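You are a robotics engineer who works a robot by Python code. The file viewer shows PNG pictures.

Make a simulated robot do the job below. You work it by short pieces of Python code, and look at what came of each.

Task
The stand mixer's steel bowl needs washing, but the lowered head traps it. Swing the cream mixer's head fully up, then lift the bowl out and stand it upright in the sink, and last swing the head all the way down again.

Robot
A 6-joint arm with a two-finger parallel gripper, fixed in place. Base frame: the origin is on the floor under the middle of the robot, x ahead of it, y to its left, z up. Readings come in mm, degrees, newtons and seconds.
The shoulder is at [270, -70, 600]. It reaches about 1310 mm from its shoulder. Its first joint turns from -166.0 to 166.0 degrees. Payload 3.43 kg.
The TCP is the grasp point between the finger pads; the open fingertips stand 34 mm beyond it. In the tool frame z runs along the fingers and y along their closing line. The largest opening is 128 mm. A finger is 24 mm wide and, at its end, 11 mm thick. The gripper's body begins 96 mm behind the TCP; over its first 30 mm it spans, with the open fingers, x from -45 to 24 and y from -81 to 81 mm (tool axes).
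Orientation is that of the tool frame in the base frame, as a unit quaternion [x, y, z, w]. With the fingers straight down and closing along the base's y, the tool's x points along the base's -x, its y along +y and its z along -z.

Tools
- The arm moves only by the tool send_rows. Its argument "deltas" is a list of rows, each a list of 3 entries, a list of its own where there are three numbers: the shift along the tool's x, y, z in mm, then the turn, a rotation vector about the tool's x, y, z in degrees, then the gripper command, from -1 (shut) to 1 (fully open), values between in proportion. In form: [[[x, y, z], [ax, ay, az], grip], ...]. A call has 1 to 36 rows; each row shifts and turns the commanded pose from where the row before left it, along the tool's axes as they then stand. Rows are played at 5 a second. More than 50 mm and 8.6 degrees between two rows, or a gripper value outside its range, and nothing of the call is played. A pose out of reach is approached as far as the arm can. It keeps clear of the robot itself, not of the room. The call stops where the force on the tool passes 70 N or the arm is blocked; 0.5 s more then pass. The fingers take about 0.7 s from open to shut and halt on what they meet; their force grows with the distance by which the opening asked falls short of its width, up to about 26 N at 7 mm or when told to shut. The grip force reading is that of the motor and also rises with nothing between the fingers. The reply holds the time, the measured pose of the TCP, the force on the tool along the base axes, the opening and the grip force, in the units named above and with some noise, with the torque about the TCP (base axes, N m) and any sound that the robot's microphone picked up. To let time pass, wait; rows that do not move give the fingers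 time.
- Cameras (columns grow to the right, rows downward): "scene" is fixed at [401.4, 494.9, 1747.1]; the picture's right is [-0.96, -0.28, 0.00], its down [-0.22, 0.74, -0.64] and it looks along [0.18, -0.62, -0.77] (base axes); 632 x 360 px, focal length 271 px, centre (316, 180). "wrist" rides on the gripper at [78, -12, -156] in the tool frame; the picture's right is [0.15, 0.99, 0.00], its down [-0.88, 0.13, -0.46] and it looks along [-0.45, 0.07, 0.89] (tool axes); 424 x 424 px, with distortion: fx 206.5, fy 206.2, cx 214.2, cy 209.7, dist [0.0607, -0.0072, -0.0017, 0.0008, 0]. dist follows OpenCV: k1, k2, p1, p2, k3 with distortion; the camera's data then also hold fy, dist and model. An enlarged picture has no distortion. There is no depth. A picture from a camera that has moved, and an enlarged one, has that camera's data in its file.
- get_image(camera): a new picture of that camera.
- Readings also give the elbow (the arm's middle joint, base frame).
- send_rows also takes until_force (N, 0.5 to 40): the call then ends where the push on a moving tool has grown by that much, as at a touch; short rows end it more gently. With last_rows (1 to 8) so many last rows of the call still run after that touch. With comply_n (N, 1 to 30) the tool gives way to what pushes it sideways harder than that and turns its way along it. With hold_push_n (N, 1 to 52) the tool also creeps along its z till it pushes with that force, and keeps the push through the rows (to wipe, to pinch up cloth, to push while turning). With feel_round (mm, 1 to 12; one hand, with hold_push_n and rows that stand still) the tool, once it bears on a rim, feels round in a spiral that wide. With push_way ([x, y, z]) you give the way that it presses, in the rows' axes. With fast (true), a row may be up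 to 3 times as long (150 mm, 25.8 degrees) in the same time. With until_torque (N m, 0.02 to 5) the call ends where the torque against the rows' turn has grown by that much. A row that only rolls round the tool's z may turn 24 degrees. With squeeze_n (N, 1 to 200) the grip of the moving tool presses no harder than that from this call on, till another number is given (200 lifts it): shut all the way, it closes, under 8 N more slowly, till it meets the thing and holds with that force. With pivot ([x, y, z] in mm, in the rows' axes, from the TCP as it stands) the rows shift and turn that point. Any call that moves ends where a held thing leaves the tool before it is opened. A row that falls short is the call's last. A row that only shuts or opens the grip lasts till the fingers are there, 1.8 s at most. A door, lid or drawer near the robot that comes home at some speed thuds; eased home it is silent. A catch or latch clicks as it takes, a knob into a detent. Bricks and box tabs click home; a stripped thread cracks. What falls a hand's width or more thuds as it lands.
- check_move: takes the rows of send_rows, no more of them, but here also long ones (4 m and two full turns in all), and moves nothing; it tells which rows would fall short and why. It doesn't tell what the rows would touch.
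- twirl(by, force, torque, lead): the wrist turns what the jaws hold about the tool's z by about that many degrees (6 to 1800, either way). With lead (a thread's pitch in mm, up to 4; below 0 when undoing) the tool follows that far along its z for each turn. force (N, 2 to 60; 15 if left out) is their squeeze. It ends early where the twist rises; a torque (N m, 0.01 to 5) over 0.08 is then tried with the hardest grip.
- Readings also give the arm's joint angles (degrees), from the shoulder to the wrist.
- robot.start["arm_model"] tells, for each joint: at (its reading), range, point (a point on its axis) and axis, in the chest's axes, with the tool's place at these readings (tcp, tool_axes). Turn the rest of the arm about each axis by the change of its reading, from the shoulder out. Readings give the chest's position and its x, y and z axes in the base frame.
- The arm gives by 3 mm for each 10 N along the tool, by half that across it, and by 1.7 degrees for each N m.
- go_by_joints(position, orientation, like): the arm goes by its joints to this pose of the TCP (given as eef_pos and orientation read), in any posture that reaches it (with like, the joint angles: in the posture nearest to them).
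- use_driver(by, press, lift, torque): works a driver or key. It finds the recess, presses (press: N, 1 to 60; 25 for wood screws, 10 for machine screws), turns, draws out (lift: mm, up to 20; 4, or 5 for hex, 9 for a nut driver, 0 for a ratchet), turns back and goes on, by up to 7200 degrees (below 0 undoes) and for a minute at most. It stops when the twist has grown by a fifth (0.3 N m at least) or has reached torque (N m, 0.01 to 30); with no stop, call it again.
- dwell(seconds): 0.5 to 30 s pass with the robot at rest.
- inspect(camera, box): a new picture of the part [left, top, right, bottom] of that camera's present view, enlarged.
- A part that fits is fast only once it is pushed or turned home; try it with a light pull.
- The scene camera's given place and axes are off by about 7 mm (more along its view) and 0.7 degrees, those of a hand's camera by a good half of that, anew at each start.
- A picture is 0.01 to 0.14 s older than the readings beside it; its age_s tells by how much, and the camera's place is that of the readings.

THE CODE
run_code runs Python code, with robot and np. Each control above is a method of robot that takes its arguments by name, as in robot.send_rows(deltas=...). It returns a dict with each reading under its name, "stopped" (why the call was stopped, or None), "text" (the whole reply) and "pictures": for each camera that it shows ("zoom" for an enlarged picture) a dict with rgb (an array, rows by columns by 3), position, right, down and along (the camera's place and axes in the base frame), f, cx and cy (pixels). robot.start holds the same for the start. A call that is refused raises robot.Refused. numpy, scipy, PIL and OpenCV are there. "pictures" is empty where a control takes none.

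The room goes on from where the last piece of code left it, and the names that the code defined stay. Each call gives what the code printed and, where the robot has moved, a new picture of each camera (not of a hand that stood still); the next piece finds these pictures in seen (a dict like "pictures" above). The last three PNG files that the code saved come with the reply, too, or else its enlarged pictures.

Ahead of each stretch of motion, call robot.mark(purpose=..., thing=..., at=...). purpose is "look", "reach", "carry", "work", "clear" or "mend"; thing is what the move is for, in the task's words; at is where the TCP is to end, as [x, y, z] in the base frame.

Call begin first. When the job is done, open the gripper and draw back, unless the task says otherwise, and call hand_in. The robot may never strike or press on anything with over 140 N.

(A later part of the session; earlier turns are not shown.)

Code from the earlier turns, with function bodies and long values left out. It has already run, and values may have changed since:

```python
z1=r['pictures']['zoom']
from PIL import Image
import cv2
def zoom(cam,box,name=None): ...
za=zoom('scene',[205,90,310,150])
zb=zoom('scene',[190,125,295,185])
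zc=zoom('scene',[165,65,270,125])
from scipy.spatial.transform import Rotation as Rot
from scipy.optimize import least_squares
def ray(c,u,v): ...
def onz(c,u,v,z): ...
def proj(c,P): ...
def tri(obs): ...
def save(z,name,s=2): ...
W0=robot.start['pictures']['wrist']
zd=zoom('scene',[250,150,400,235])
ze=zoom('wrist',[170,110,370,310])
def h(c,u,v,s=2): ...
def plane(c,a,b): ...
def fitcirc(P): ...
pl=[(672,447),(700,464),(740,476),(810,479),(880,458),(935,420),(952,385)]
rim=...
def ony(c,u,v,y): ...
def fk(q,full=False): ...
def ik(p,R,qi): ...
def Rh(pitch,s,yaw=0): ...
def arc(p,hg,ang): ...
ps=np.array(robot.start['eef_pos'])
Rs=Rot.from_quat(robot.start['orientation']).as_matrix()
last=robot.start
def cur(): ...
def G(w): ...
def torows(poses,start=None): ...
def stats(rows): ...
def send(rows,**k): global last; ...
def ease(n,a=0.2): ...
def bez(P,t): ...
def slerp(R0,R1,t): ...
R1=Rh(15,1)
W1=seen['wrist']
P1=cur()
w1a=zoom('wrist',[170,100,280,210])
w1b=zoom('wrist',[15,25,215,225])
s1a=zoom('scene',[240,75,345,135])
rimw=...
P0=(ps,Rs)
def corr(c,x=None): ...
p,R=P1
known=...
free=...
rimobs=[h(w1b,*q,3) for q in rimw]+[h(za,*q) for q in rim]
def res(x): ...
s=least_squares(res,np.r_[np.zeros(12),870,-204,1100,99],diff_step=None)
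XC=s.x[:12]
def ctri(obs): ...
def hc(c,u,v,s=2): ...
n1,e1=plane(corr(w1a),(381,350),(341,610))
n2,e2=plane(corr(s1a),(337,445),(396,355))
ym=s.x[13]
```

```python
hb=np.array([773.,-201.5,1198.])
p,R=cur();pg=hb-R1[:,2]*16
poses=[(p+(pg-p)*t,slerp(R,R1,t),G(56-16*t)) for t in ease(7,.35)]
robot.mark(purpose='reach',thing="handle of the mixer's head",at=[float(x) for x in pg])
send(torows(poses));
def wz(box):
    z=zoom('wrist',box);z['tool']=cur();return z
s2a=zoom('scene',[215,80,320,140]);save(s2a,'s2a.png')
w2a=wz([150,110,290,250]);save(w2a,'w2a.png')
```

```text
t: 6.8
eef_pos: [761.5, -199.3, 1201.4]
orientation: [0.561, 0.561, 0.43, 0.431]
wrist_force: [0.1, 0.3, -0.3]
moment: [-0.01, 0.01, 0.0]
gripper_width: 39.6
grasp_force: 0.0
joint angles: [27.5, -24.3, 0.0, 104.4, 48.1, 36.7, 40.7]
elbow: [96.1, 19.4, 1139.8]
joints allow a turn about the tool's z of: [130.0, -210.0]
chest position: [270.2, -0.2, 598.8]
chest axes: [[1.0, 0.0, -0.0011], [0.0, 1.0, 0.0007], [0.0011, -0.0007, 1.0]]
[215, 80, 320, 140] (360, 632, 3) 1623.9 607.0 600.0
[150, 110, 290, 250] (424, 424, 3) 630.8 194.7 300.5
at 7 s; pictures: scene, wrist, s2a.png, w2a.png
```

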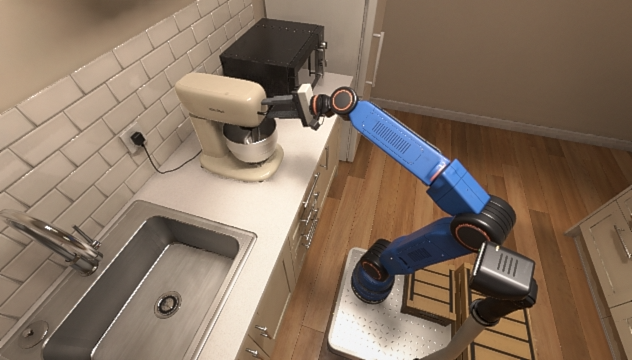

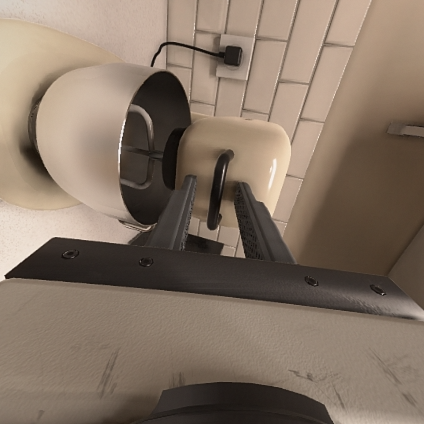

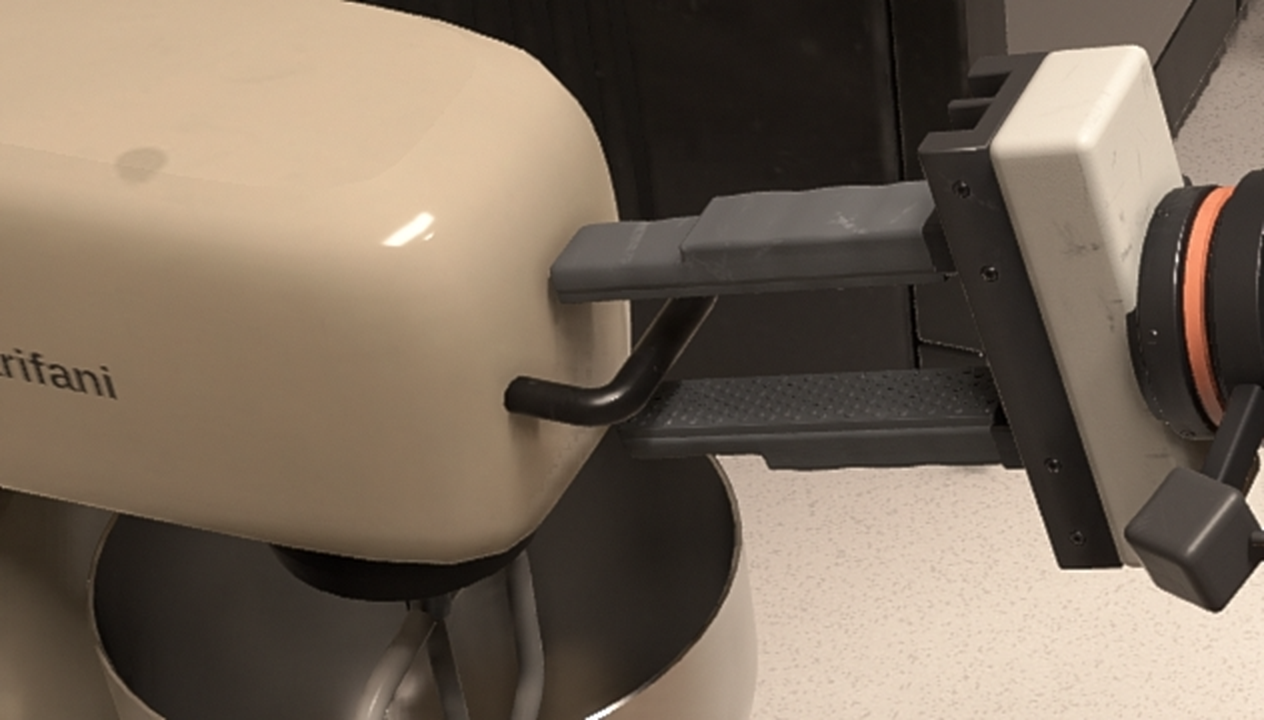

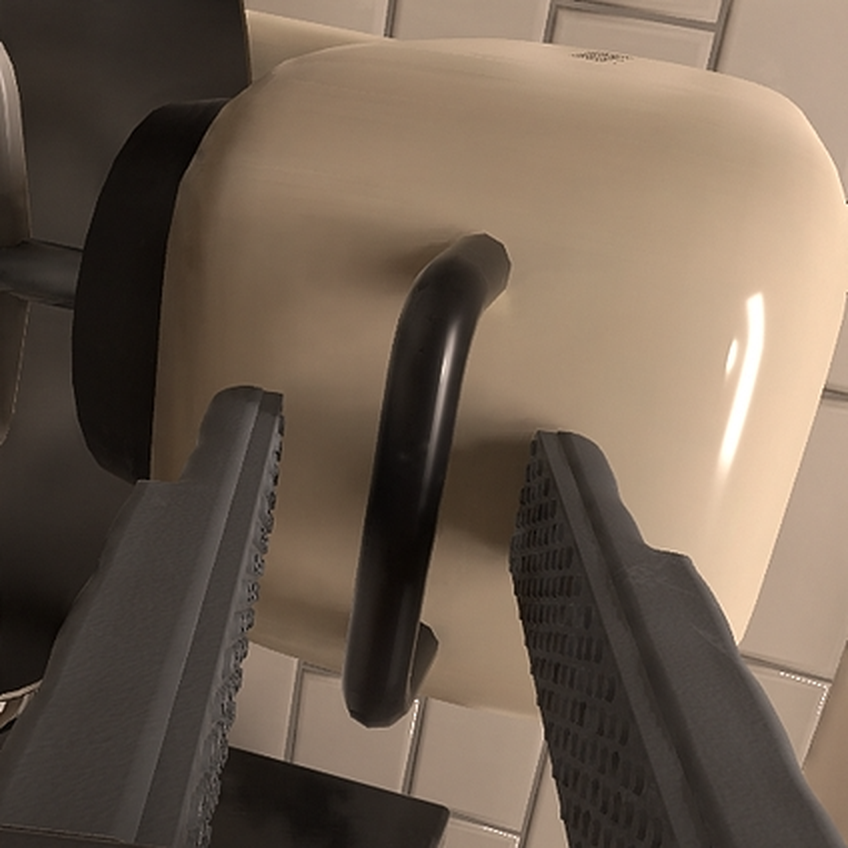

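```python
W2=seen['wrist'];W2['tool']=cur();P2=cur()
w2b=wz([10,30,230,250])
h0=zoom('scene',[160,40,300,140])
hg=np.array([1060,-201.5,1165.])
robot.mark(purpose='reach',thing="handle of the mixer's head",at=[float(x) for x in cur()[0]])
send([[[0,0,0],[0,0,0],-1]]);
pG,RG_=cur();bar0=pG+RG_[:,2]*12;print('bar',bar0)
def swing(bar,R,hg,angs,k,off=12):
    out=[]
    for a in angs:
        Rn=Rot.from_euler('y',k*a,degrees=True).as_matrix()@R
        out.append((arc(bar,hg,a)-Rn[:,2]*off,Rn,-1))
    return out
robot.mark(purpose='work',thing="mixer's head (swing fully up)",at=[float(x) for x in swing(bar0,RG_,hg,[55],.15)[0][0]])
send(torows(swing(bar0,RG_,hg,np.linspace(0,12,9)[1:],.15)),until_force=32);
h1=zoom('scene',[160,40,300,140]);save(h0,'h0.png');save(h1,'h1.png')
```

```text
[10, 30, 230, 250] (424, 424, 3) 411.6 390.5 343.6
[160, 40, 300, 140] (360, 632, 3) 974.4 625.6 504.0
t: 7.8
eef_pos: [761.4, -199.4, 1201.6]
orientation: [0.56, 0.562, 0.43, 0.432]
wrist_force: [1.4, 0.4, -0.7]
mean force: [-0.02, 0.02, 0.34]
moment: [-0.22, 0.01, 0.08]
gripper_width: 10.7
grasp_force: 26.1
joint angles: [27.6, -24.3, 0.0, 104.4, 48.1, 36.8, 40.4]
elbow: [96.1, 19.4, 1139.8]
joints allow a turn about the tool's z of: [130.0, -210.0]
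chest position: [270.2, -0.2, 598.8]
chest axes: [[1.0, 0.0, -0.0011], [0.0, 1.0, 0.0006], [0.0011, -0.0006, 1.0]]
bar [ 772.99 -199.41 1198.51]
t: 10.6
eef_pos: [775.7, -200.1, 1259.8]
orientation: [0.567, 0.569, 0.422, 0.421]
wrist_force: [10.4, 1.3, -12.0]
moment: [-0.06, 0.16, -0.02]
gripper_width: 10.7
grasp_force: 26.2
joint angles: [26.1, -20.8, 0.0, 94.1, 38.9, 42.1, 50.9]
elbow: [125.2, -0.6, 1149.8]
joints allow a turn about the tool's z of: [120.0, -220.0]
chest position: [270.7, -0.3, 598.5]
chest axes: [[1.0, 0.0, -0.002], [0.0, 1.0, 0.0008], [0.002, -0.0008, 1.0]]
[160, 40, 300, 140] (360, 632, 3) 974.4 625.6 504.0
at 11 s; pictures: scene, wrist, h0.png, h1.png
```

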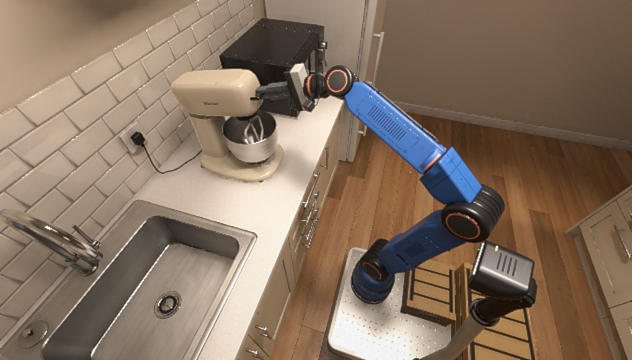

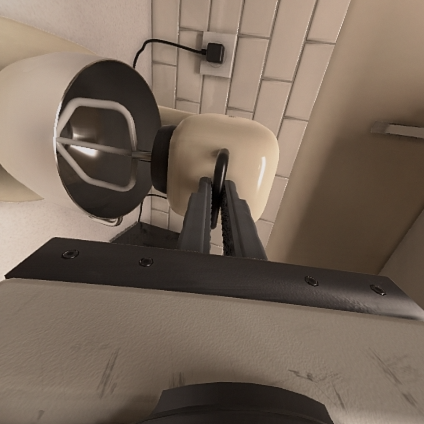

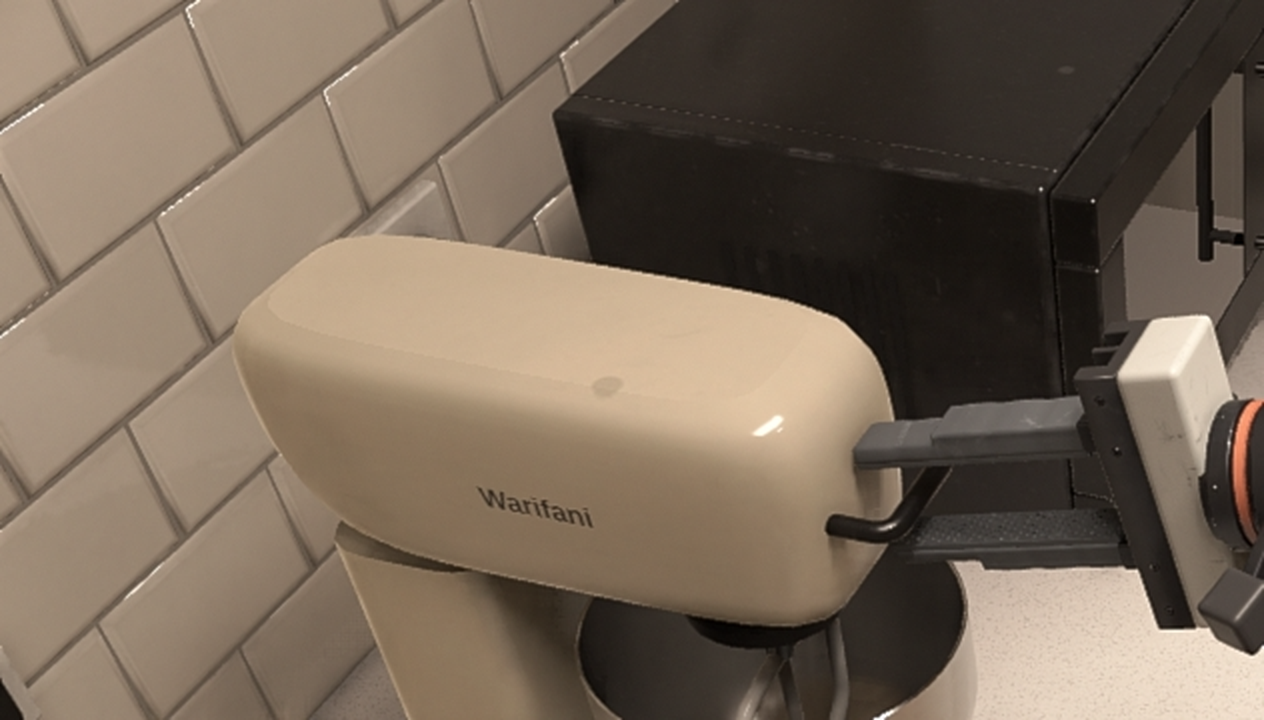

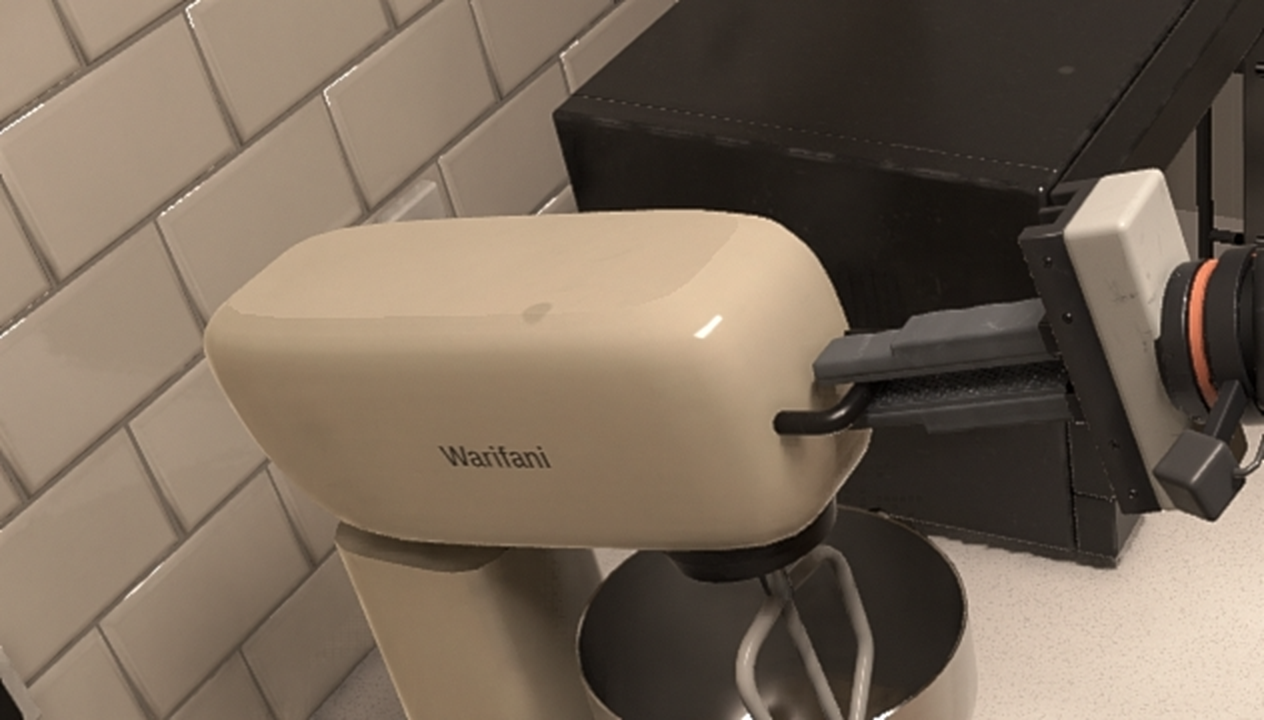

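```python
def fithinge(c0,c1,F):
    A=np.array([ony(*hc(c0,*a),y) for a,b,y in F]);B=np.array([ony(*hc(c1,*b),y) for a,b,y in F])
    def f(x): return np.array([arc(a,np.array([x[0],0,x[1]]),x[2])-b for a,b in zip(A,B)]).ravel()
    s=least_squares(f,[1060,1150,12]);print(A,B,s.fun.reshape(-1,3));return s.x
print(fithinge(h0,h1,[((478,486),(440,446),-141),((591,528),(548,468),-141),((608,386),(538,313),-154),((829,525),(776,422),-168.6),((268,305),(227,303),-168)]))
W3=seen['wrist'];W3['tool']=cur();P3=cur()
w3b=wz([20,45,220,245]);save(w3b,'w3b.png')
```

```text
[[ 968.05 -141.   1205.37]
 [ 912.96 -141.   1193.41]
 [ 891.13 -154.   1263.57]
 [ 804.56 -168.6  1198.24]
 [1072.94 -168.   1264.31]] [[ 981.1  -141.   1224.36]
 [ 925.87 -141.   1223.4 ]
 [ 915.71 -154.   1294.36]
 [ 820.51 -168.6  1249.49]
 [1096.21 -168.   1261.48]] [[ 0.39  0.   -0.35]
 [-0.73  0.   -0.48]
 [ 1.56  0.    1.62]
 [-0.8   0.   -0.89]
 [-0.41  0.    0.1 ]]
[1070.35 1145.76   11.14]
[20, 45, 220, 245] (424, 424, 3) 450.7 408.8 346.9
at 11 s; pictures: w3b.png
```

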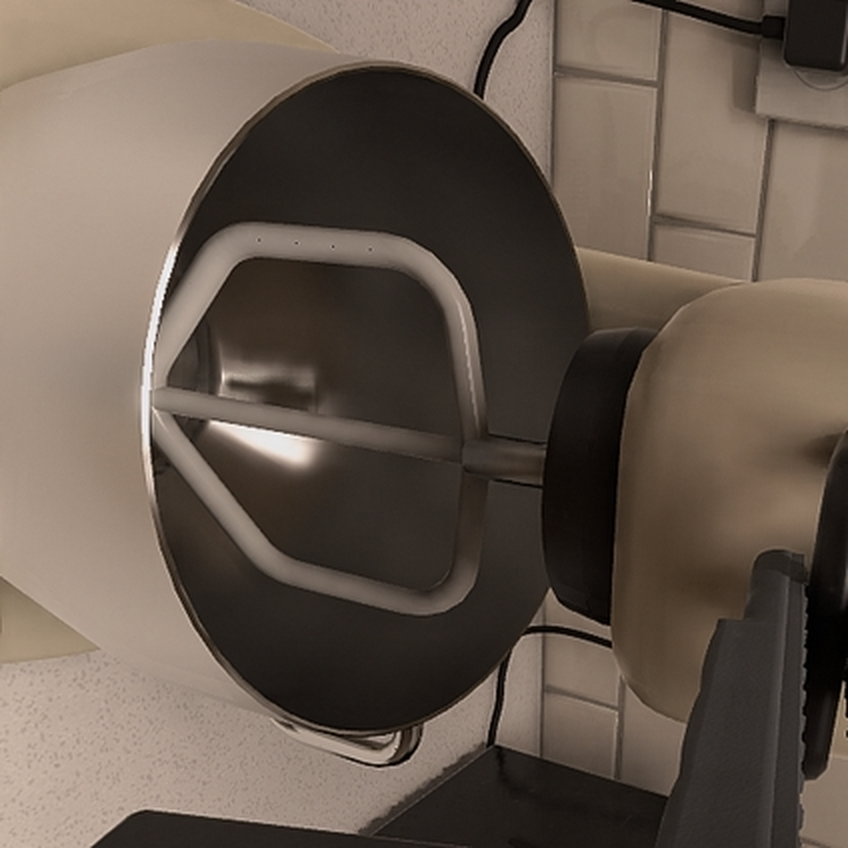

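```python
cmd=swing(bar0,RG_,hg,[12],.15)[0][:2]
hg=np.array([1070,-201.5,1145.])
poses=swing(bar0,RG_,hg,np.linspace(11.5,38,19)[1:],.15)
send(torows(poses,cmd),until_force=14);
cmd=poses[-1][:2];print('cmd',cmd[0])
h2=zoom('scene',[145,25,285,125]);save(h2,'h2.png')
```

```text
t: 16.7
eef_pos: [854.5, -199.9, 1375.9]
orientation: [0.584, 0.581, 0.403, 0.398]
wrist_force: [-1.9, 4.5, -8.5]
moment: [0.23, 0.28, -0.1]
gripper_width: 10.7
grasp_force: 25.8
joint angles: [20.5, -6.5, 0.0, 64.8, 23.3, 56.2, 69.4]
elbow: [252.9, -65.1, 1174.5]
joints allow a turn about the tool's z of: [100.0, -240.0]
chest position: [270.4, -0.1, 598.6]
chest axes: [[1.0, 0.0, -0.0016], [0.0, 1.0, 0.0006], [0.0016, -0.0006, 1.0]]
cmd [ 857.67 -199.4  1374.25]
[145, 25, 285, 125] (360, 632, 3) 974.4 679.6 558.0
at 17 s; pictures: scene, wrist, h2.png
```

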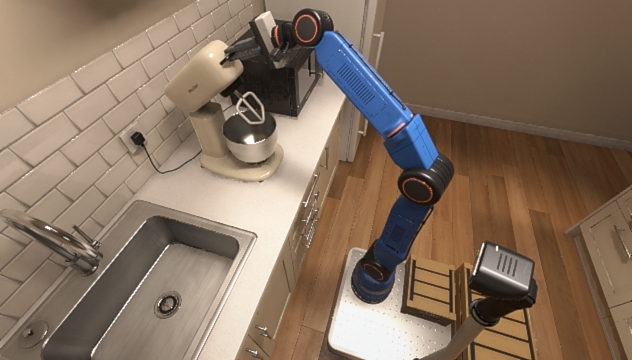

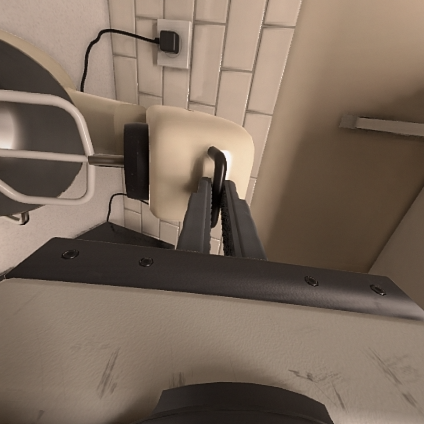

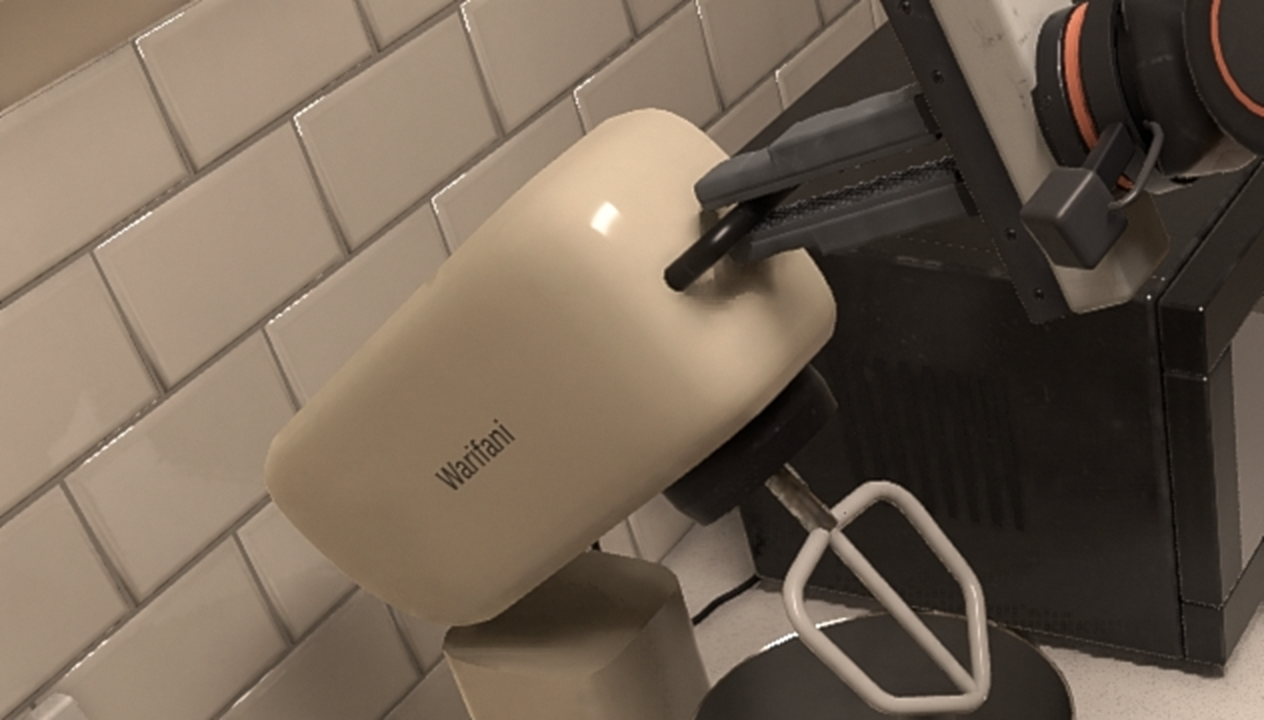

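```python
print(fithinge(h0,h2,[((478,486),(436,474),-141),((591,528),(515,437),-141),((829,525),(671,281),-168.6)]))
poses=[]
for a in np.linspace(38,66,20)[1:]:
    Rn=Rot.from_euler('y',min(.15*a,8.),degrees=True).as_matrix()@RG_
    b=arc(bar0,hg,a);u=(hg-b)*[1,0,1];u/=np.linalg.norm(u);t=min(1,(a-38)/15)
    poses.append((b+u*1.2*t+np.array([0,1.2*t,0])-Rn[:,2]*12,Rn,-1))
rows=torows(poses,cmd);print(robot.check_move(deltas=rows)['text']);print(ik(*poses[-1][:2],last['joint angles']))
send(rows,until_force=9);
h3=zoom('scene',[145,25,285,125]);save(h3,'h3.png')
```

```text
[[ 968.05 -141.   1205.37]
 [ 912.96 -141.   1193.41]
 [ 804.56 -168.6  1198.24]] [[1026.14 -141.   1257.34]
 [ 975.33 -141.   1284.2 ]
 [ 894.2  -168.6  1352.  ]] [[ 0.36  0.    0.58]
 [ 0.42  0.   -1.72]
 [-0.79  0.    1.14]]
[1073.41 1146.97   38.08]
would fall short: row 19 (row 19: the arm is stretched; short by 3.0 mm and 0.0 degrees; no clear posture reaches the last pose from here; it does with the tool turned by [0.0, -30.0, 0.0] degrees about the base axes)
(array([14.77, 23.71,  0.  ,  9.75, 13.73, 80.29, 81.59]), 1.2)
t: 20.3
eef_pos: [907.8, -200.9, 1414.8]
orientation: [0.593, 0.584, 0.393, 0.391]
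wrist_force: [-2.0, 1.7, -5.4]
moment: [0.22, 0.06, 0.01]
gripper_width: 10.7
grasp_force: 25.9
joint angles: [17.5, 3.2, 0.0, 47.2, 17.7, 64.3, 75.9]
elbow: [342.7, -93.7, 1167.8]
joints allow a turn about the tool's z of: [90.0, -240.0]
chest position: [270.5, -0.3, 598.7]
chest axes: [[1.0, 0.0001, -0.0016], [-0.0001, 1.0, 0.0009], [0.0016, -0.0009, 1.0]]
stopped in row 10: the force on the tool changed by as much as was asked; the commanded pose now lies on the row's line, as far along as the tool got
[145, 25, 285, 125] (360, 632, 3) 974.4 679.6 558.0
at 20 s; pictures: scene, wrist, h3.png
```

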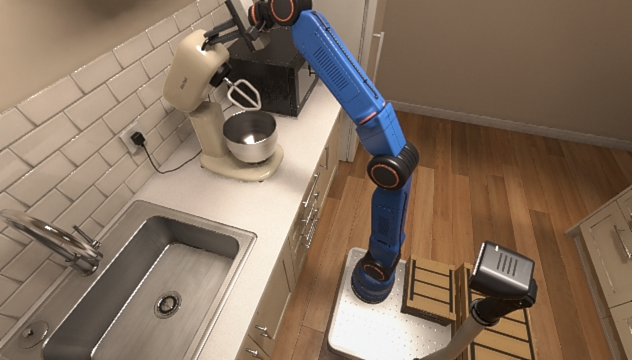

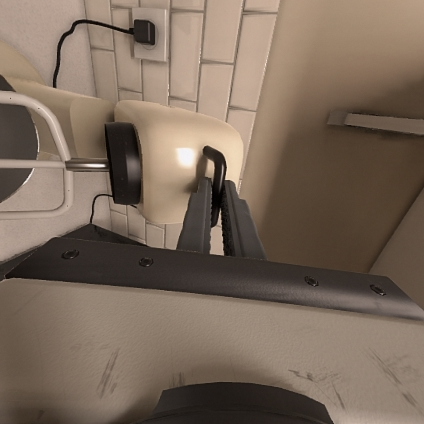

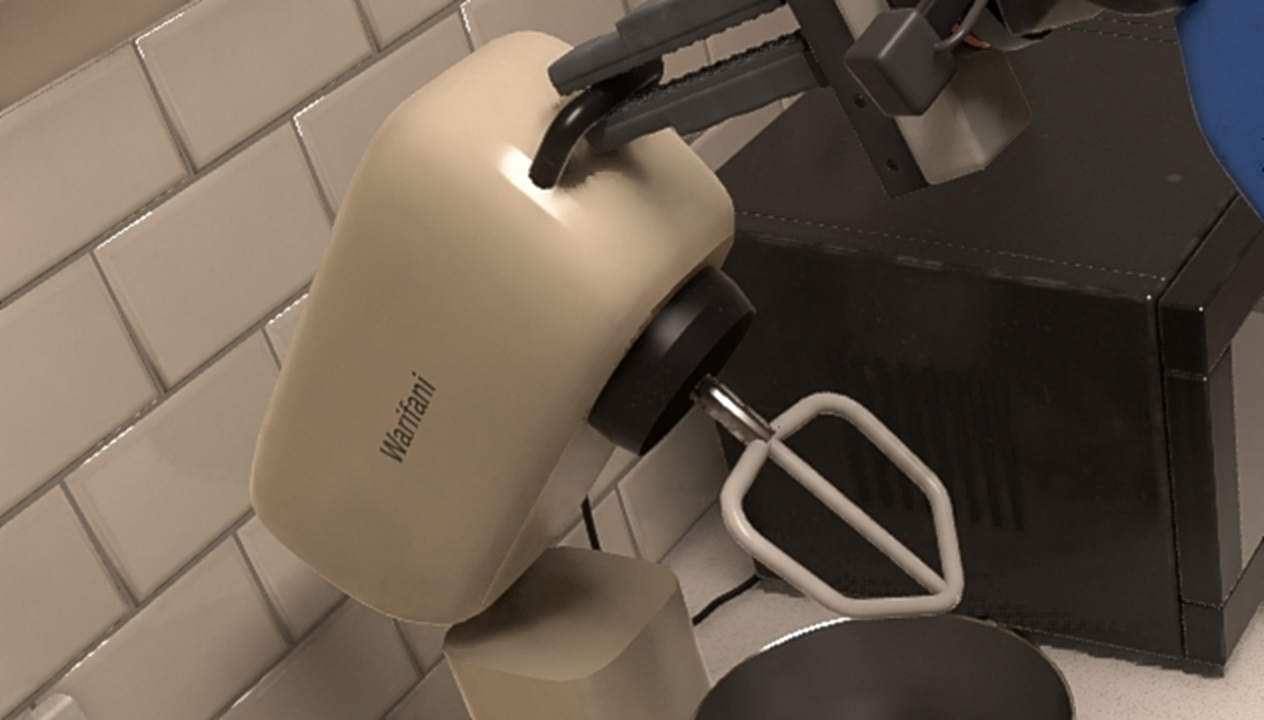

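```python
print(fithinge(h0,h3,[((478,486),(379,450),-141),((591,528),(436,389),-141),((829,525),(540,183),-168.6)]))
b3=zoom('scene',[170,20,275,80]);zb3=zoom('scene',[190,125,295,185])
p,R=cur();b=p+R[:,2]*12;u=(hg-b)*[1,0,1];u/=np.linalg.norm(u);tg=np.array([-u[2],0,u[0]]);print(b,tg)
send(torows([(p+tg*1.6,R,-1),(p+tg*3.2,R,-1),(p+tg*3.2,R,-1),(p+tg*3.2,R,-1)]));
print('Ft',np.array(last['wrist_force'])@tg)
b4=zoom('scene',[170,20,275,80]);zb4=zoom('scene',[190,125,295,185])
def shift(a,b,box):
    x0,y0,x1,y1=box;A=cv2.cvtColor(a['rgb'],cv2.COLOR_RGB2GRAY).astype(np.float32)[y0:y1,x0:x1];B=cv2.cvtColor(b['rgb'],cv2.COLOR_RGB2GRAY).astype(np.float32)[y0:y1,x0:x1]
    try:
        cc,M=cv2.findTransformECC(A,B,np.eye(2,3,dtype=np.float32),cv2.MOTION_TRANSLATION);return M[:,2],round(cc,3)
    except Exception as e: return str(e)[:40]
print('logo',shift(b3,b4,(80,320,170,360)),'beater',shift(b3,b4,(350,310,560,360)),'base vs start',shift(zb,zb3,(380,290,520,358)),shift(zb,zb4,(380,290,520,358)),shift(zb,zb4,(40,200,140,290)))
Image.fromarray(np.vstack([np.hstack([b3['rgb'],b4['rgb']]),np.hstack([zb['rgb'],zb4['rgb']])])).save('cmp.png')
```

```text
[[ 968.05 -141.   1205.37]
 [ 912.96 -141.   1193.41]
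 [ 804.56 -168.6  1198.24]] [[1052.44 -141.   1264.75]
 [1007.45 -141.   1301.45]
 [ 942.55 -168.6  1385.37]] [[-0.05  0.    0.59]
 [ 0.45  0.   -1.49]
 [-0.4   0.    0.9 ]]
[1074.3  1145.22   50.15]
[170, 20, 275, 80] (360, 632, 3) 1623.9 877.0 960.0
[190, 125, 295, 185] (360, 632, 3) 1623.9 757.0 330.0
[ 918.87 -200.96 1410.18] [0.87 0.   0.5 ]
t: 21.1
eef_pos: [907.9, -200.9, 1414.9]
orientation: [0.595, 0.585, 0.391, 0.388]
wrist_force: [-12.9, 1.3, -10.8]
mean force: [-13.0, 1.97, -10.62]
moment: [0.16, 0.27, -0.03]
gripper_width: 10.7
grasp_force: 26.0
joint angles: [17.4, 3.5, 0.0, 46.6, 17.5, 64.9, 76.1]
elbow: [345.6, -95.5, 1169.8]
joints allow a turn about the tool's z of: [90.0, -240.0]
chest position: [270.1, -0.4, 598.7]
chest axes: [[1.0, -0.0001, -0.0012], [0.0001, 1.0, 0.001], [0.0012, -0.001, 1.0]]
Ft -16.555222106555284
[170, 20, 275, 80] (360, 632, 3) 1623.9 877.0 960.0
[190, 125, 295, 185] (360, 632, 3) 1623.9 757.0 330.0
logo (array([-0.2 , -0.03], dtype=float32), 0.954) beater (array([-0.18, -0.18], dtype=float32), 0.994) base vs start (array([ 0.59, -0.05], dtype=float32), 0.926) (array([ 0.61, -0.11], dtype=float32), 0.923) (array([-0.07, -0.1 ], dtype=float32), 0.992)
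at 21 s; pictures: scene, wrist, cmp.png
```

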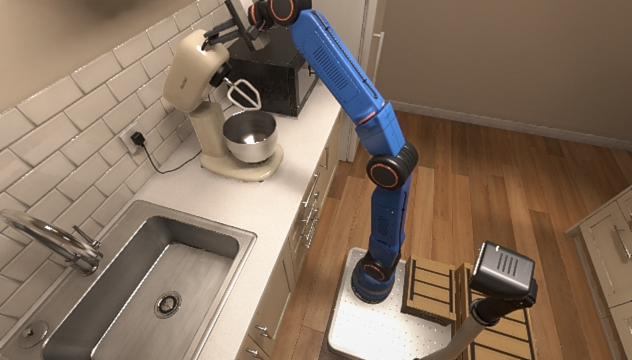

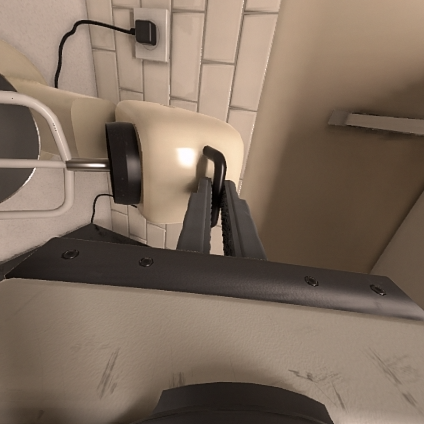

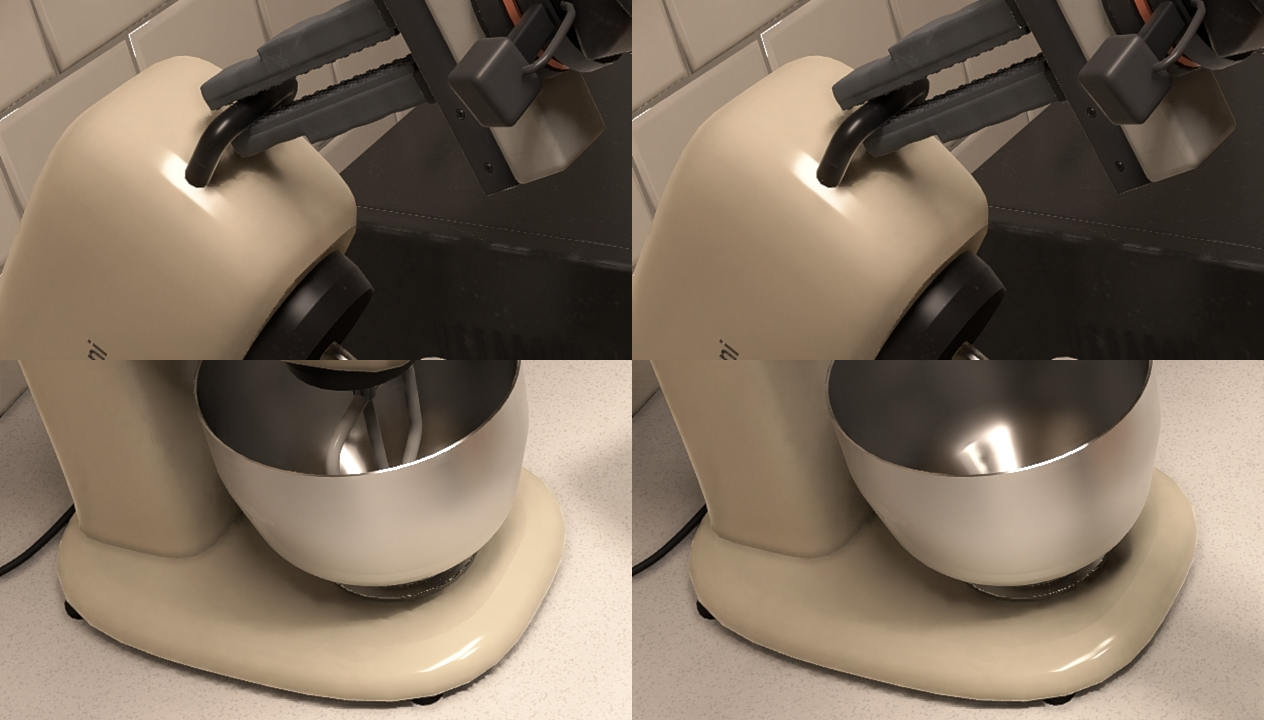

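```python
PTOP=cur();W4=seen['wrist'];W4['tool']=cur();S4=seen['scene']
p,R=P1
def ontool(c,u,v,P,ax,val):
    o,d=ray(c,u,v);o=P[1].T@(o-P[0]);d=P[1].T@d;return o+d*(val-o[ax])/d[ax]
print('body',[ontool(*hc(s1a,*q),P1,0,24) for q in [(975,170),(1085,605),(1052,172),(1155,165),(1150,603),(1017,211),(1108,575)]])
print('body top face',[ontool(*hc(s1a,*q),P1,1,65) for q in [(975,170),(1020,78),(1100,70),(1200,62),(1155,165)]])
print('finger',[ontool(*hc(s1a,*q),P1,0,12) for q in [(555,305),(548,268),(692,262),(695,248),(955,228),(965,275)]])
print('beater axis',[ony(*hc(h3,*q),-203) for q in [(950,598),(770,437),(705,388)]])
for y in(-145,-150,-155): print('near',y,[ony(*hc(h3,*q),y) for q in [(850,606),(730,505)]],'far',[ony(*hc(h3,*q),-406-y) for q in [(938,492),(830,400)]])
rim3=[(380,66),(290,97),(220,170),(175,250),(150,370),(152,490),(185,610),(250,695),(350,733),(450,705),(520,635),(470,90),(540,175),(582,280)]
for z in (1095,1100,1105): print(z,fitcirc([onz(*hc(w3b,*q),z) for q in rim3]),fitcirc([onz(*hc(w1b,*q,3),z) for q in rimw]),fitcirc([onz(*hc(za,*q),z) for q in rim]))
save(w2b,'w2b.png',3)
s4a=zoom('scene',[200,100,305,160]);save(s4a,'s4a.png')
w4a=wz([0,60,200,260]);save(w4a,'w4a.png')
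```

```text
body [array([ 24.  ,  64.13, -97.39]), array([ 24.  , -63.56, -95.21]), array([  24.  ,   61.78, -116.38]), array([  24.  ,   61.14, -141.89]), array([  24.  ,  -63.71, -113.38]), array([  24.  ,   52.5 , -105.17]), array([  24.  ,  -54.22, -103.83])]
body top face [array([ 25.59,  65.  , -98.09]), array([-16.82,  65.  , -97.44]), array([ -16.64,   65.  , -118.33]), array([ -15.43,   65.  , -144.08]), array([  30.97,   65.  , -144.49])]
finger [array([12.  , 30.36, 34.1 ]), array([12.  , 41.21, 32.04]), array([12.  , 39.43, -9.27]), array([ 12.  ,  43.28, -11.44]), array([ 12.  ,  42.6 , -82.85]), array([ 12.  ,  29.51, -82.02])]
beater axis [array([ 814.87, -203.  , 1191.91]), array([ 890.92, -203.  , 1262.91]), array([ 918.12, -203.  , 1282.45])]
near -145 [array([ 831.14, -145.  , 1223.69]), array([ 878.76, -145.  , 1265.91])] far [array([ 844.8 , -261.  , 1207.88]), array([ 893.46, -261.  , 1248.62])]
near -150 [array([ 834.54, -150.  , 1219.59]), array([ 882.53, -150.  , 1262.14])] far [array([ 841.84, -256.  , 1211.45]), array([ 890.17, -256.  , 1251.92])]
near -155 [array([ 837.94, -155.  , 1215.5 ]), array([ 886.31, -155.  , 1258.38])] far [array([ 838.88, -251.  , 1215.02]), array([ 886.88, -251.  , 1255.21])]
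1095 (array([ 877.41, -203.1 ]), np.float64(100.7), np.float64(0.74)) (array([ 882.81, -206.64]), np.float64(101.5), np.float64(0.25)) (array([ 874.14, -210.68]), np.float64(99.7), np.float64(0.67))
1100 (array([ 870.87, -201.14]), np.float64(98.1), np.float64(0.72)) (array([ 871.2 , -204.34]), np.float64(98.4), np.float64(0.25)) (array([ 870.49, -205.29]), np.float64(99.0), np.float64(0.67))
1105 (array([ 864.34, -199.19]), np.float64(95.5), np.float64(0.7)) (array([ 859.59, -202.04]), np.float64(95.2), np.float64(0.24)) (array([ 866.84, -199.89]), np.float64(98.2), np.float64(0.66))
[200, 100, 305, 160] (360, 632, 3) 1623.9 697.0 480.0
[0, 60, 200, 260] (424, 424, 3) 447.7 446.8 314.9
at 21 s; pictures: w2b.png, s4a.png, w4a.png
```

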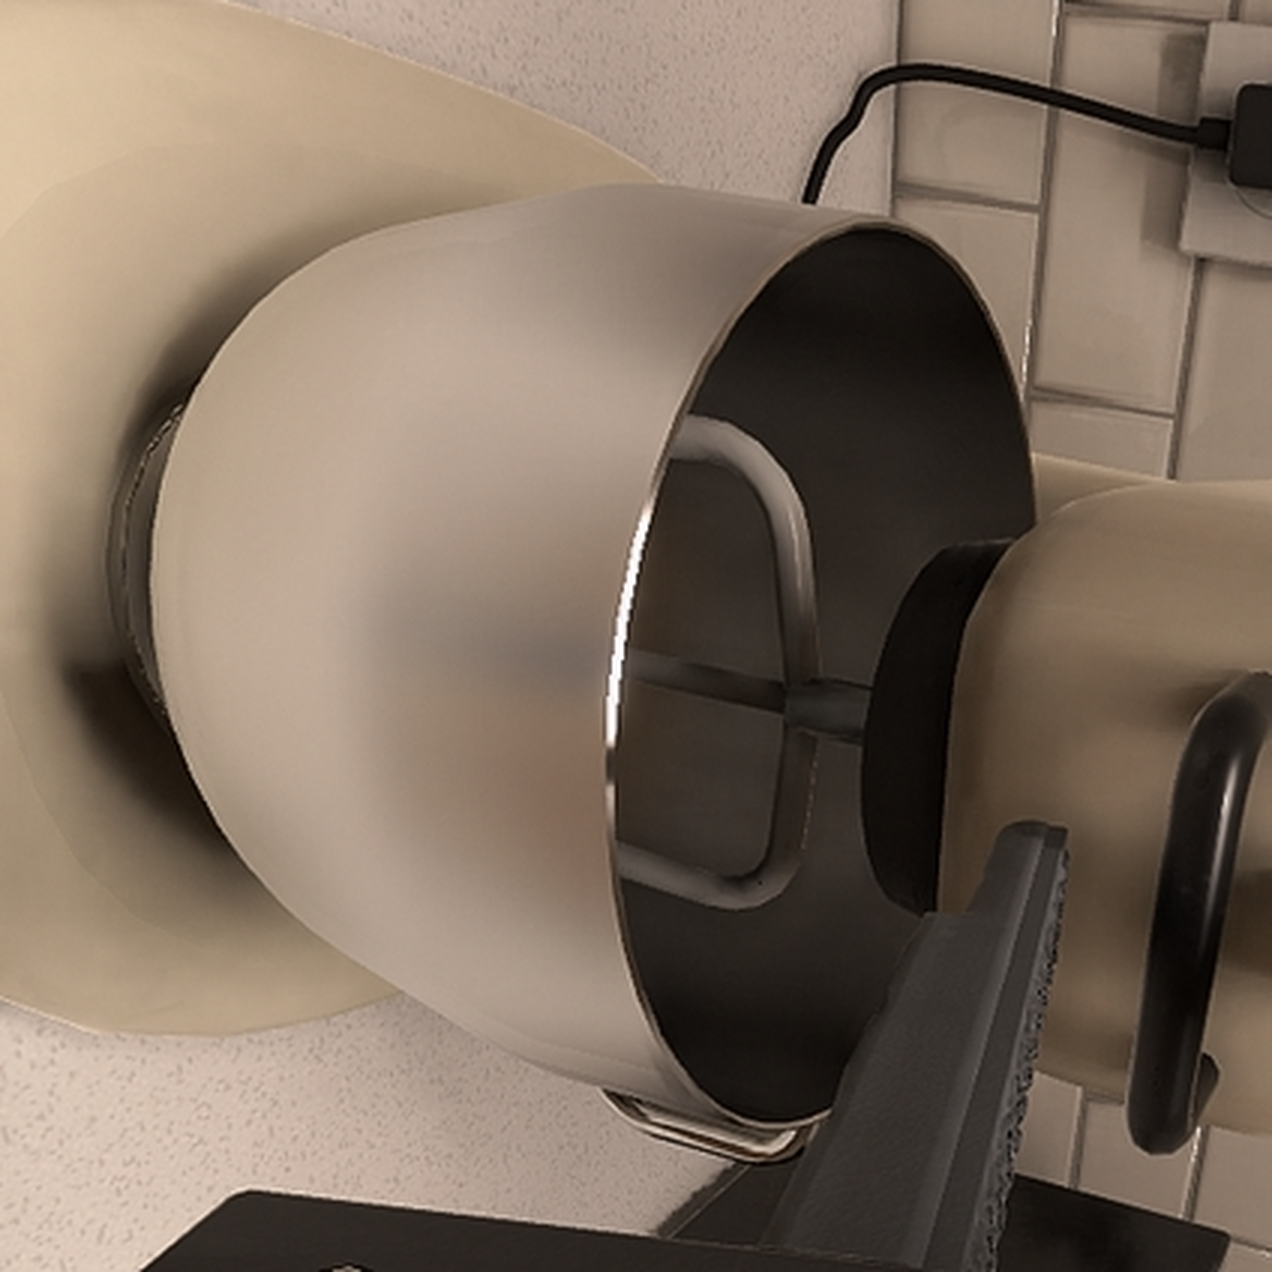

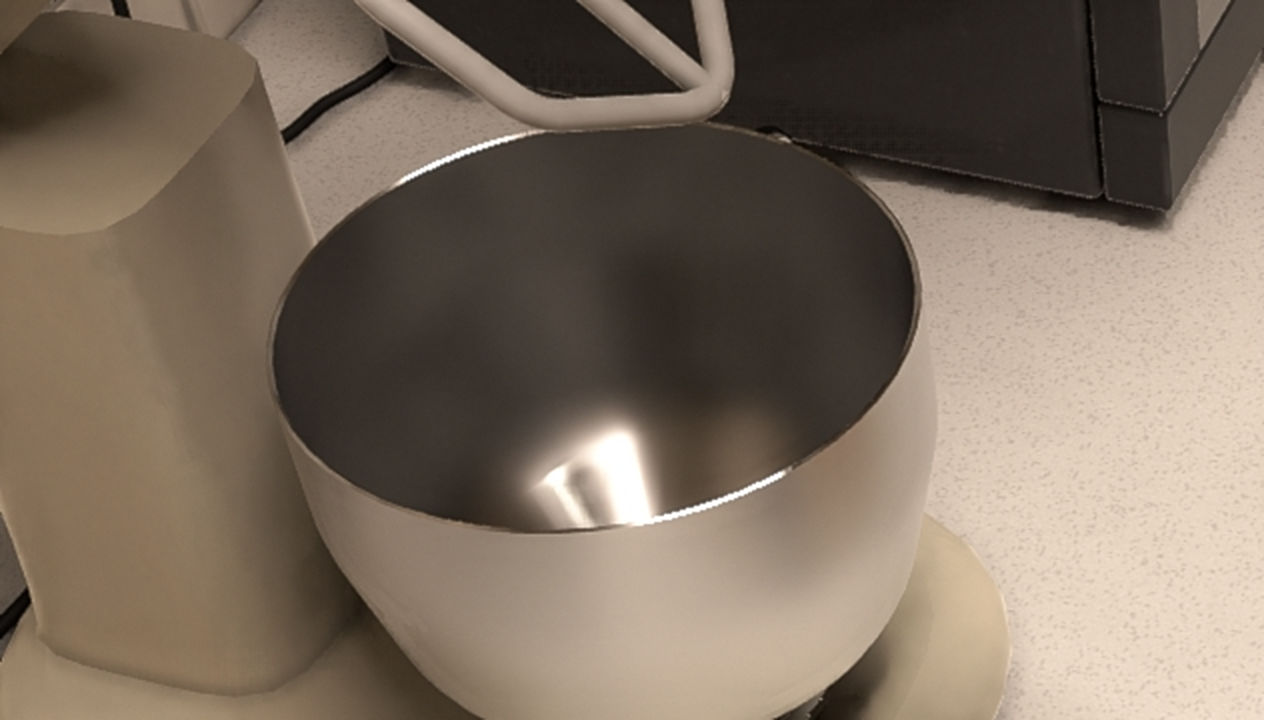

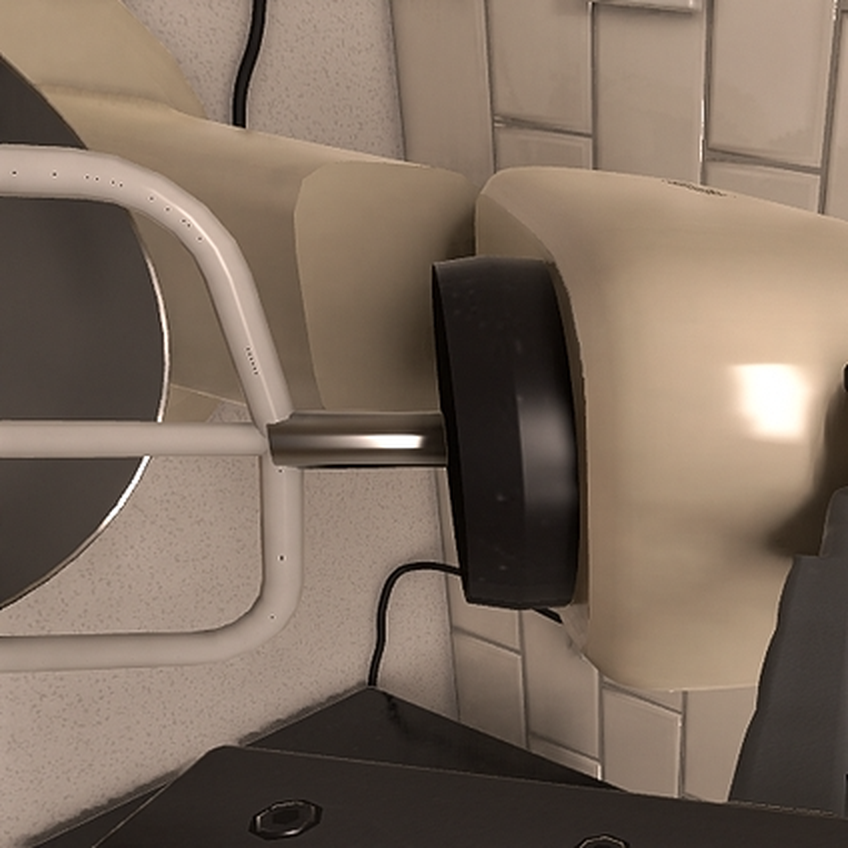

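```python
BC=np.array([871.,-203.5])
sil2=[(850,216),(790,202),(720,190),(650,183),(590,184),(520,198),(440,215),(380,231),(330,256),(270,298),(220,353),(183,410),(160,490),(151,590),(160,690),(185,770),(230,850),(300,925),(400,995),(480,1040),(560,1074),(620,1092),(700,1115)]
sil1=[(1000,290),(920,277),(840,270),(780,273),(700,288),(620,306),(560,337),(505,390),(465,465),(440,560),(440,670),(468,785),(520,875),(590,940),(660,985),(745,1030),(810,1052),(870,1066)]
sil0=[(393,85),(410,150),(432,220),(465,275),(510,330),(560,385),(620,424),(700,447),(790,449),(870,428),(950,385),(1000,335),(1028,280),(1045,210),(1057,130),(1055,70),(1042,10)]
for z in range(1100,935,-10):
    o=[]
    for c,S,s_ in((w2b,sil2,3),(w1b,sil1,3),(zb,sil0,2)):
        d=[np.linalg.norm(onz(*hc(c,*q,s_),z)[:2]-BC) for q in S];n=len(S)//2;o+=[min(d[:n]),min(d[n:])]
    print(z,np.array(o))
for z in(940,945,950,955): print('plate',z,fitcirc([onz(*hc(zb,*q),z) for q in pl]),fitcirc([onz(*hc(w1b,*q,3),z) for q in [(480,420),(430,455),(392,520),(375,600),(385,680),(420,745),(465,790)]]))
print('col front',[onz(*hc(s4a,*q),1136) for q in[(100,232),(180,170),(255,70)]])
print('bowl handle',ctri([h(w3b,400,748),h(w2b,780,1148,3),h(s4a,772,135)]),ctri([h(w1b,790,1098,3),h(w2b,640,1120,3)]))
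```

```text
1100 [101.7  100.22 101.97 105.94  97.94 100.97]
1090 [100.67  97.41  99.71 100.57  99.68  99.74]
1080 [101.47  97.99 101.84  99.16  99.13 100.11]
1070 [102.16  97.28  99.85 100.25 100.17 101.4 ]
1060 [102.04  97.65 100.79  99.74 100.11 101.1 ]
1050 [101.31  96.87  98.82  98.9   99.18  99.91]
1040 [99.74 95.62 97.17 98.28 96.81 98.92]
1030 [96.91 94.36 95.8  95.21 94.35 95.84]
1020 [94.64 91.49 92.07 92.47 90.92 92.96]
1010 [91.9  89.64 90.48 89.8  88.76 91.36]
1000 [88.17 86.06 86.54 86.17 84.97 87.08]
990 [82.79 81.76 81.27 80.9  79.78 80.98]
980 [76.45 73.79 71.85 70.99 71.28 71.22]
970 [70.63 65.63 62.88 60.63 63.1  61.35]
960 [65.48 57.47 54.67 50.32 55.58 51.48]
950 [61.17 49.32 47.61 40.03 49.04 41.69]
940 [57.88 41.19 42.27 30.03 43.89 32.05]
plate 940 (array([ 874.46, -210.26]), np.float64(54.5), np.float64(0.54)) (array([ 876.36, -204.86]), np.float64(53.3), np.float64(0.65))
plate 945 (array([ 871.51, -205.91]), np.float64(54.2), np.float64(0.54)) (array([ 870.59, -203.72]), np.float64(52.5), np.float64(0.64))
plate 950 (array([ 868.56, -201.56]), np.float64(53.8), np.float64(0.54)) (array([ 864.81, -202.58]), np.float64(51.6), np.float64(0.63))
plate 955 (array([ 865.61, -197.21]), np.float64(53.5), np.float64(0.53)) (array([ 859.04, -201.44]), np.float64(50.8), np.float64(0.62))
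col front [array([1004.53, -158.39, 1136.  ]), array([ 997.28, -192.27, 1136.  ]), array([1001.37, -244.99, 1136.  ])]
bowl handle (array([ 871.4 , -328.19, 1075.55]), [2.7, 3.1, 4.1]) (array([ 871.22, -332.94, 1027.85]), [0.9, 0.9])
at 21 s; pictures: none, as the robot has not moved
```

```python
def seg(a,b,n=15): return np.linspace(np.array(a,float),np.array(b,float),n)
beat=np.vstack([seg([815,-203,1192],[918,-203,1283],30)]+[seg(a,b) for y in(-155,-251) for a,b in [([815,-203,1192],[837,y,1214]),([837,y,1214],[887,y,1258]),([887,y,1258],[893,-203,1263])]])
hp=np.array([[x,y,z] for x in np.linspace(800,1105,32) for y in np.linspace(-266,-140,8) for z in np.linspace(1140,1265,12)]+[[868+42*np.cos(a),-203+42*np.sin(a),1120] for a in np.linspace(0,6.28,24)])
hg=np.array([1072,-201.5,1145.]);hp=arc(hp,hg,50.2)
def dbox(P,lo,hi):
    d=np.maximum(np.array(lo)-P,P-np.array(hi));return np.linalg.norm(np.maximum(d,0),axis=1)+np.minimum(d.max(1),0)
def dcyl(P,r,z0,z1):
    d=np.c_[np.hypot(P[:,0],P[:,1])-r,np.maximum(z0-P[:,2],P[:,2]-z1)];return np.linalg.norm(np.maximum(d,0),axis=1)+np.minimum(d.max(1),0)
def dhand(Pw,p,R,w=30):
    P=(Pw-p)@R
    return np.min([dbox(P,[-23,-65,-146],[25,65,-96]),dbox(P,[-45,-35,-150],[24,35,-96]),dbox(P,[-13,-w/2-14,-96],[13,w/2+14,34]),dcyl(P,38,-210,-146),dcyl(P,65,-300,-205),dbox(P,[30,-35,-195],[105,12,-135])])
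def Rg(phi,lean,al,s):
    f=np.radians(phi);rad=np.array([np.cos(f),np.sin(f),0]);tan=np.array([-np.sin(f),np.cos(f),0]);up=np.array([0,0,1.])
    a=np.radians(al);l=np.radians(lean);n=rad*np.cos(a)-up*np.sin(a);u2=up*np.cos(a)+rad*np.sin(a)
    z=-(u2*np.cos(l)+tan*np.sin(l));y=s*n;return np.c_[np.cross(y,z),y,z],rad
def grasp(phi,lean,al,s,depth=68):
    R,rad=Rg(phi,lean,al,s);c=np.r_[BC,1100-38]+rad*97.5
    return c+R[:,2]*((depth-38)/-R[2,2]-34),R
for lean in (-30,-25,-20,-15,-10,0,15,20,25,30):
    o=[]
    for phi in (75,90,100,110,120,130,140,150,165):
        best=[]
        for s in(1,-1):
            p,R=grasp(phi,lean,4,s)
            pp=[p-R[:,2]*d for d in np.linspace(0,90,10)]+[p+[0,0,d] for d in(10,20)]
            best.append(min(min(dhand(beat,q,R)-4.5,dhand(hp,q,R)) for q in pp))
        o.append('%d:%3.0f/%3.0f'%(phi,*best))
    print(lean,' '.join(o))
k1=zoom('scene',[90,185,270,288]);save(k1,'k1.png')
k2=zoom('scene',[0,195,290,360]);save(k2,'k2.png')
```

```text
-30 75:-47/-47 90:-18/-18 100: -1/ -1 110: 15/ 15 120: 12/ 23 130: 10/ 15 140: 11/ 11 150: 13/ 13 165:  2/  4
-25 75:-47/-47 90:-17/-17 100: -2/ -2 110: 12/ 12 120: 10/ 15 130: 10/  9 140:  6/  8 150:  1/  3 165: -8/ -8
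-20 75:-43/-43 90:-16/-16 100: -3/ -3 110:  8/  8 120:  5/  7 130: -1/  1 140: -5/ -4 150:-10/ -8 165:-11/-11
-15 75:-35/-35 90:-15/-15 100: -5/ -5 110: -2/ -1 120: -4/ -4 130: -9/ -8 140:-14/-12 150:-17/-17 165:-13/-12
-10 75:-29/-29 90:-14/-14 100: -7/ -7 110: -8/ -7 120:-12/-10 130:-17/-15 140:-20/-20 150:-17/-17 165:-14/-14
0 75:-17/-17 90:-10/-10 100:-14/-13 110:-17/-17 120:-22/-22 130:-22/-22 140:-18/-18 150:-16/-16 165:-17/-17
15 75: -5/ -5 90:-11/-11 100:-17/-17 110:-15/-15 120:-13/-14 130:-12/-13 140:-12/-13 150:-14/-14 165:-14/-15
20 75: -4/ -4 90:-11/-11 100:-11/-12 110:-10/-10 120: -9/ -9 130: -9/-10 140:-10/-11 150:-13/-13 165:-11/-11
25 75: -2/ -3 90: -6/ -8 100: -5/ -6 110: -5/ -5 120: -5/ -5 130: -6/ -7 140: -9/ -9 150: -9/-10 165: -5/ -6
30 75: -1/ -1 90:  1/ -0 100:  2/  0 110:  1/  0 120: -1/ -1 130: -4/ -4 140: -5/ -7 150: -2/ -3 165:  2/  0
[90, 185, 270, 288] (360, 632, 3) 946.0 791.3 -17.5
[0, 195, 290, 360] (360, 632, 3) 589.8 688.7 -32.3
at 21 s; pictures: k1.png, k2.png
```

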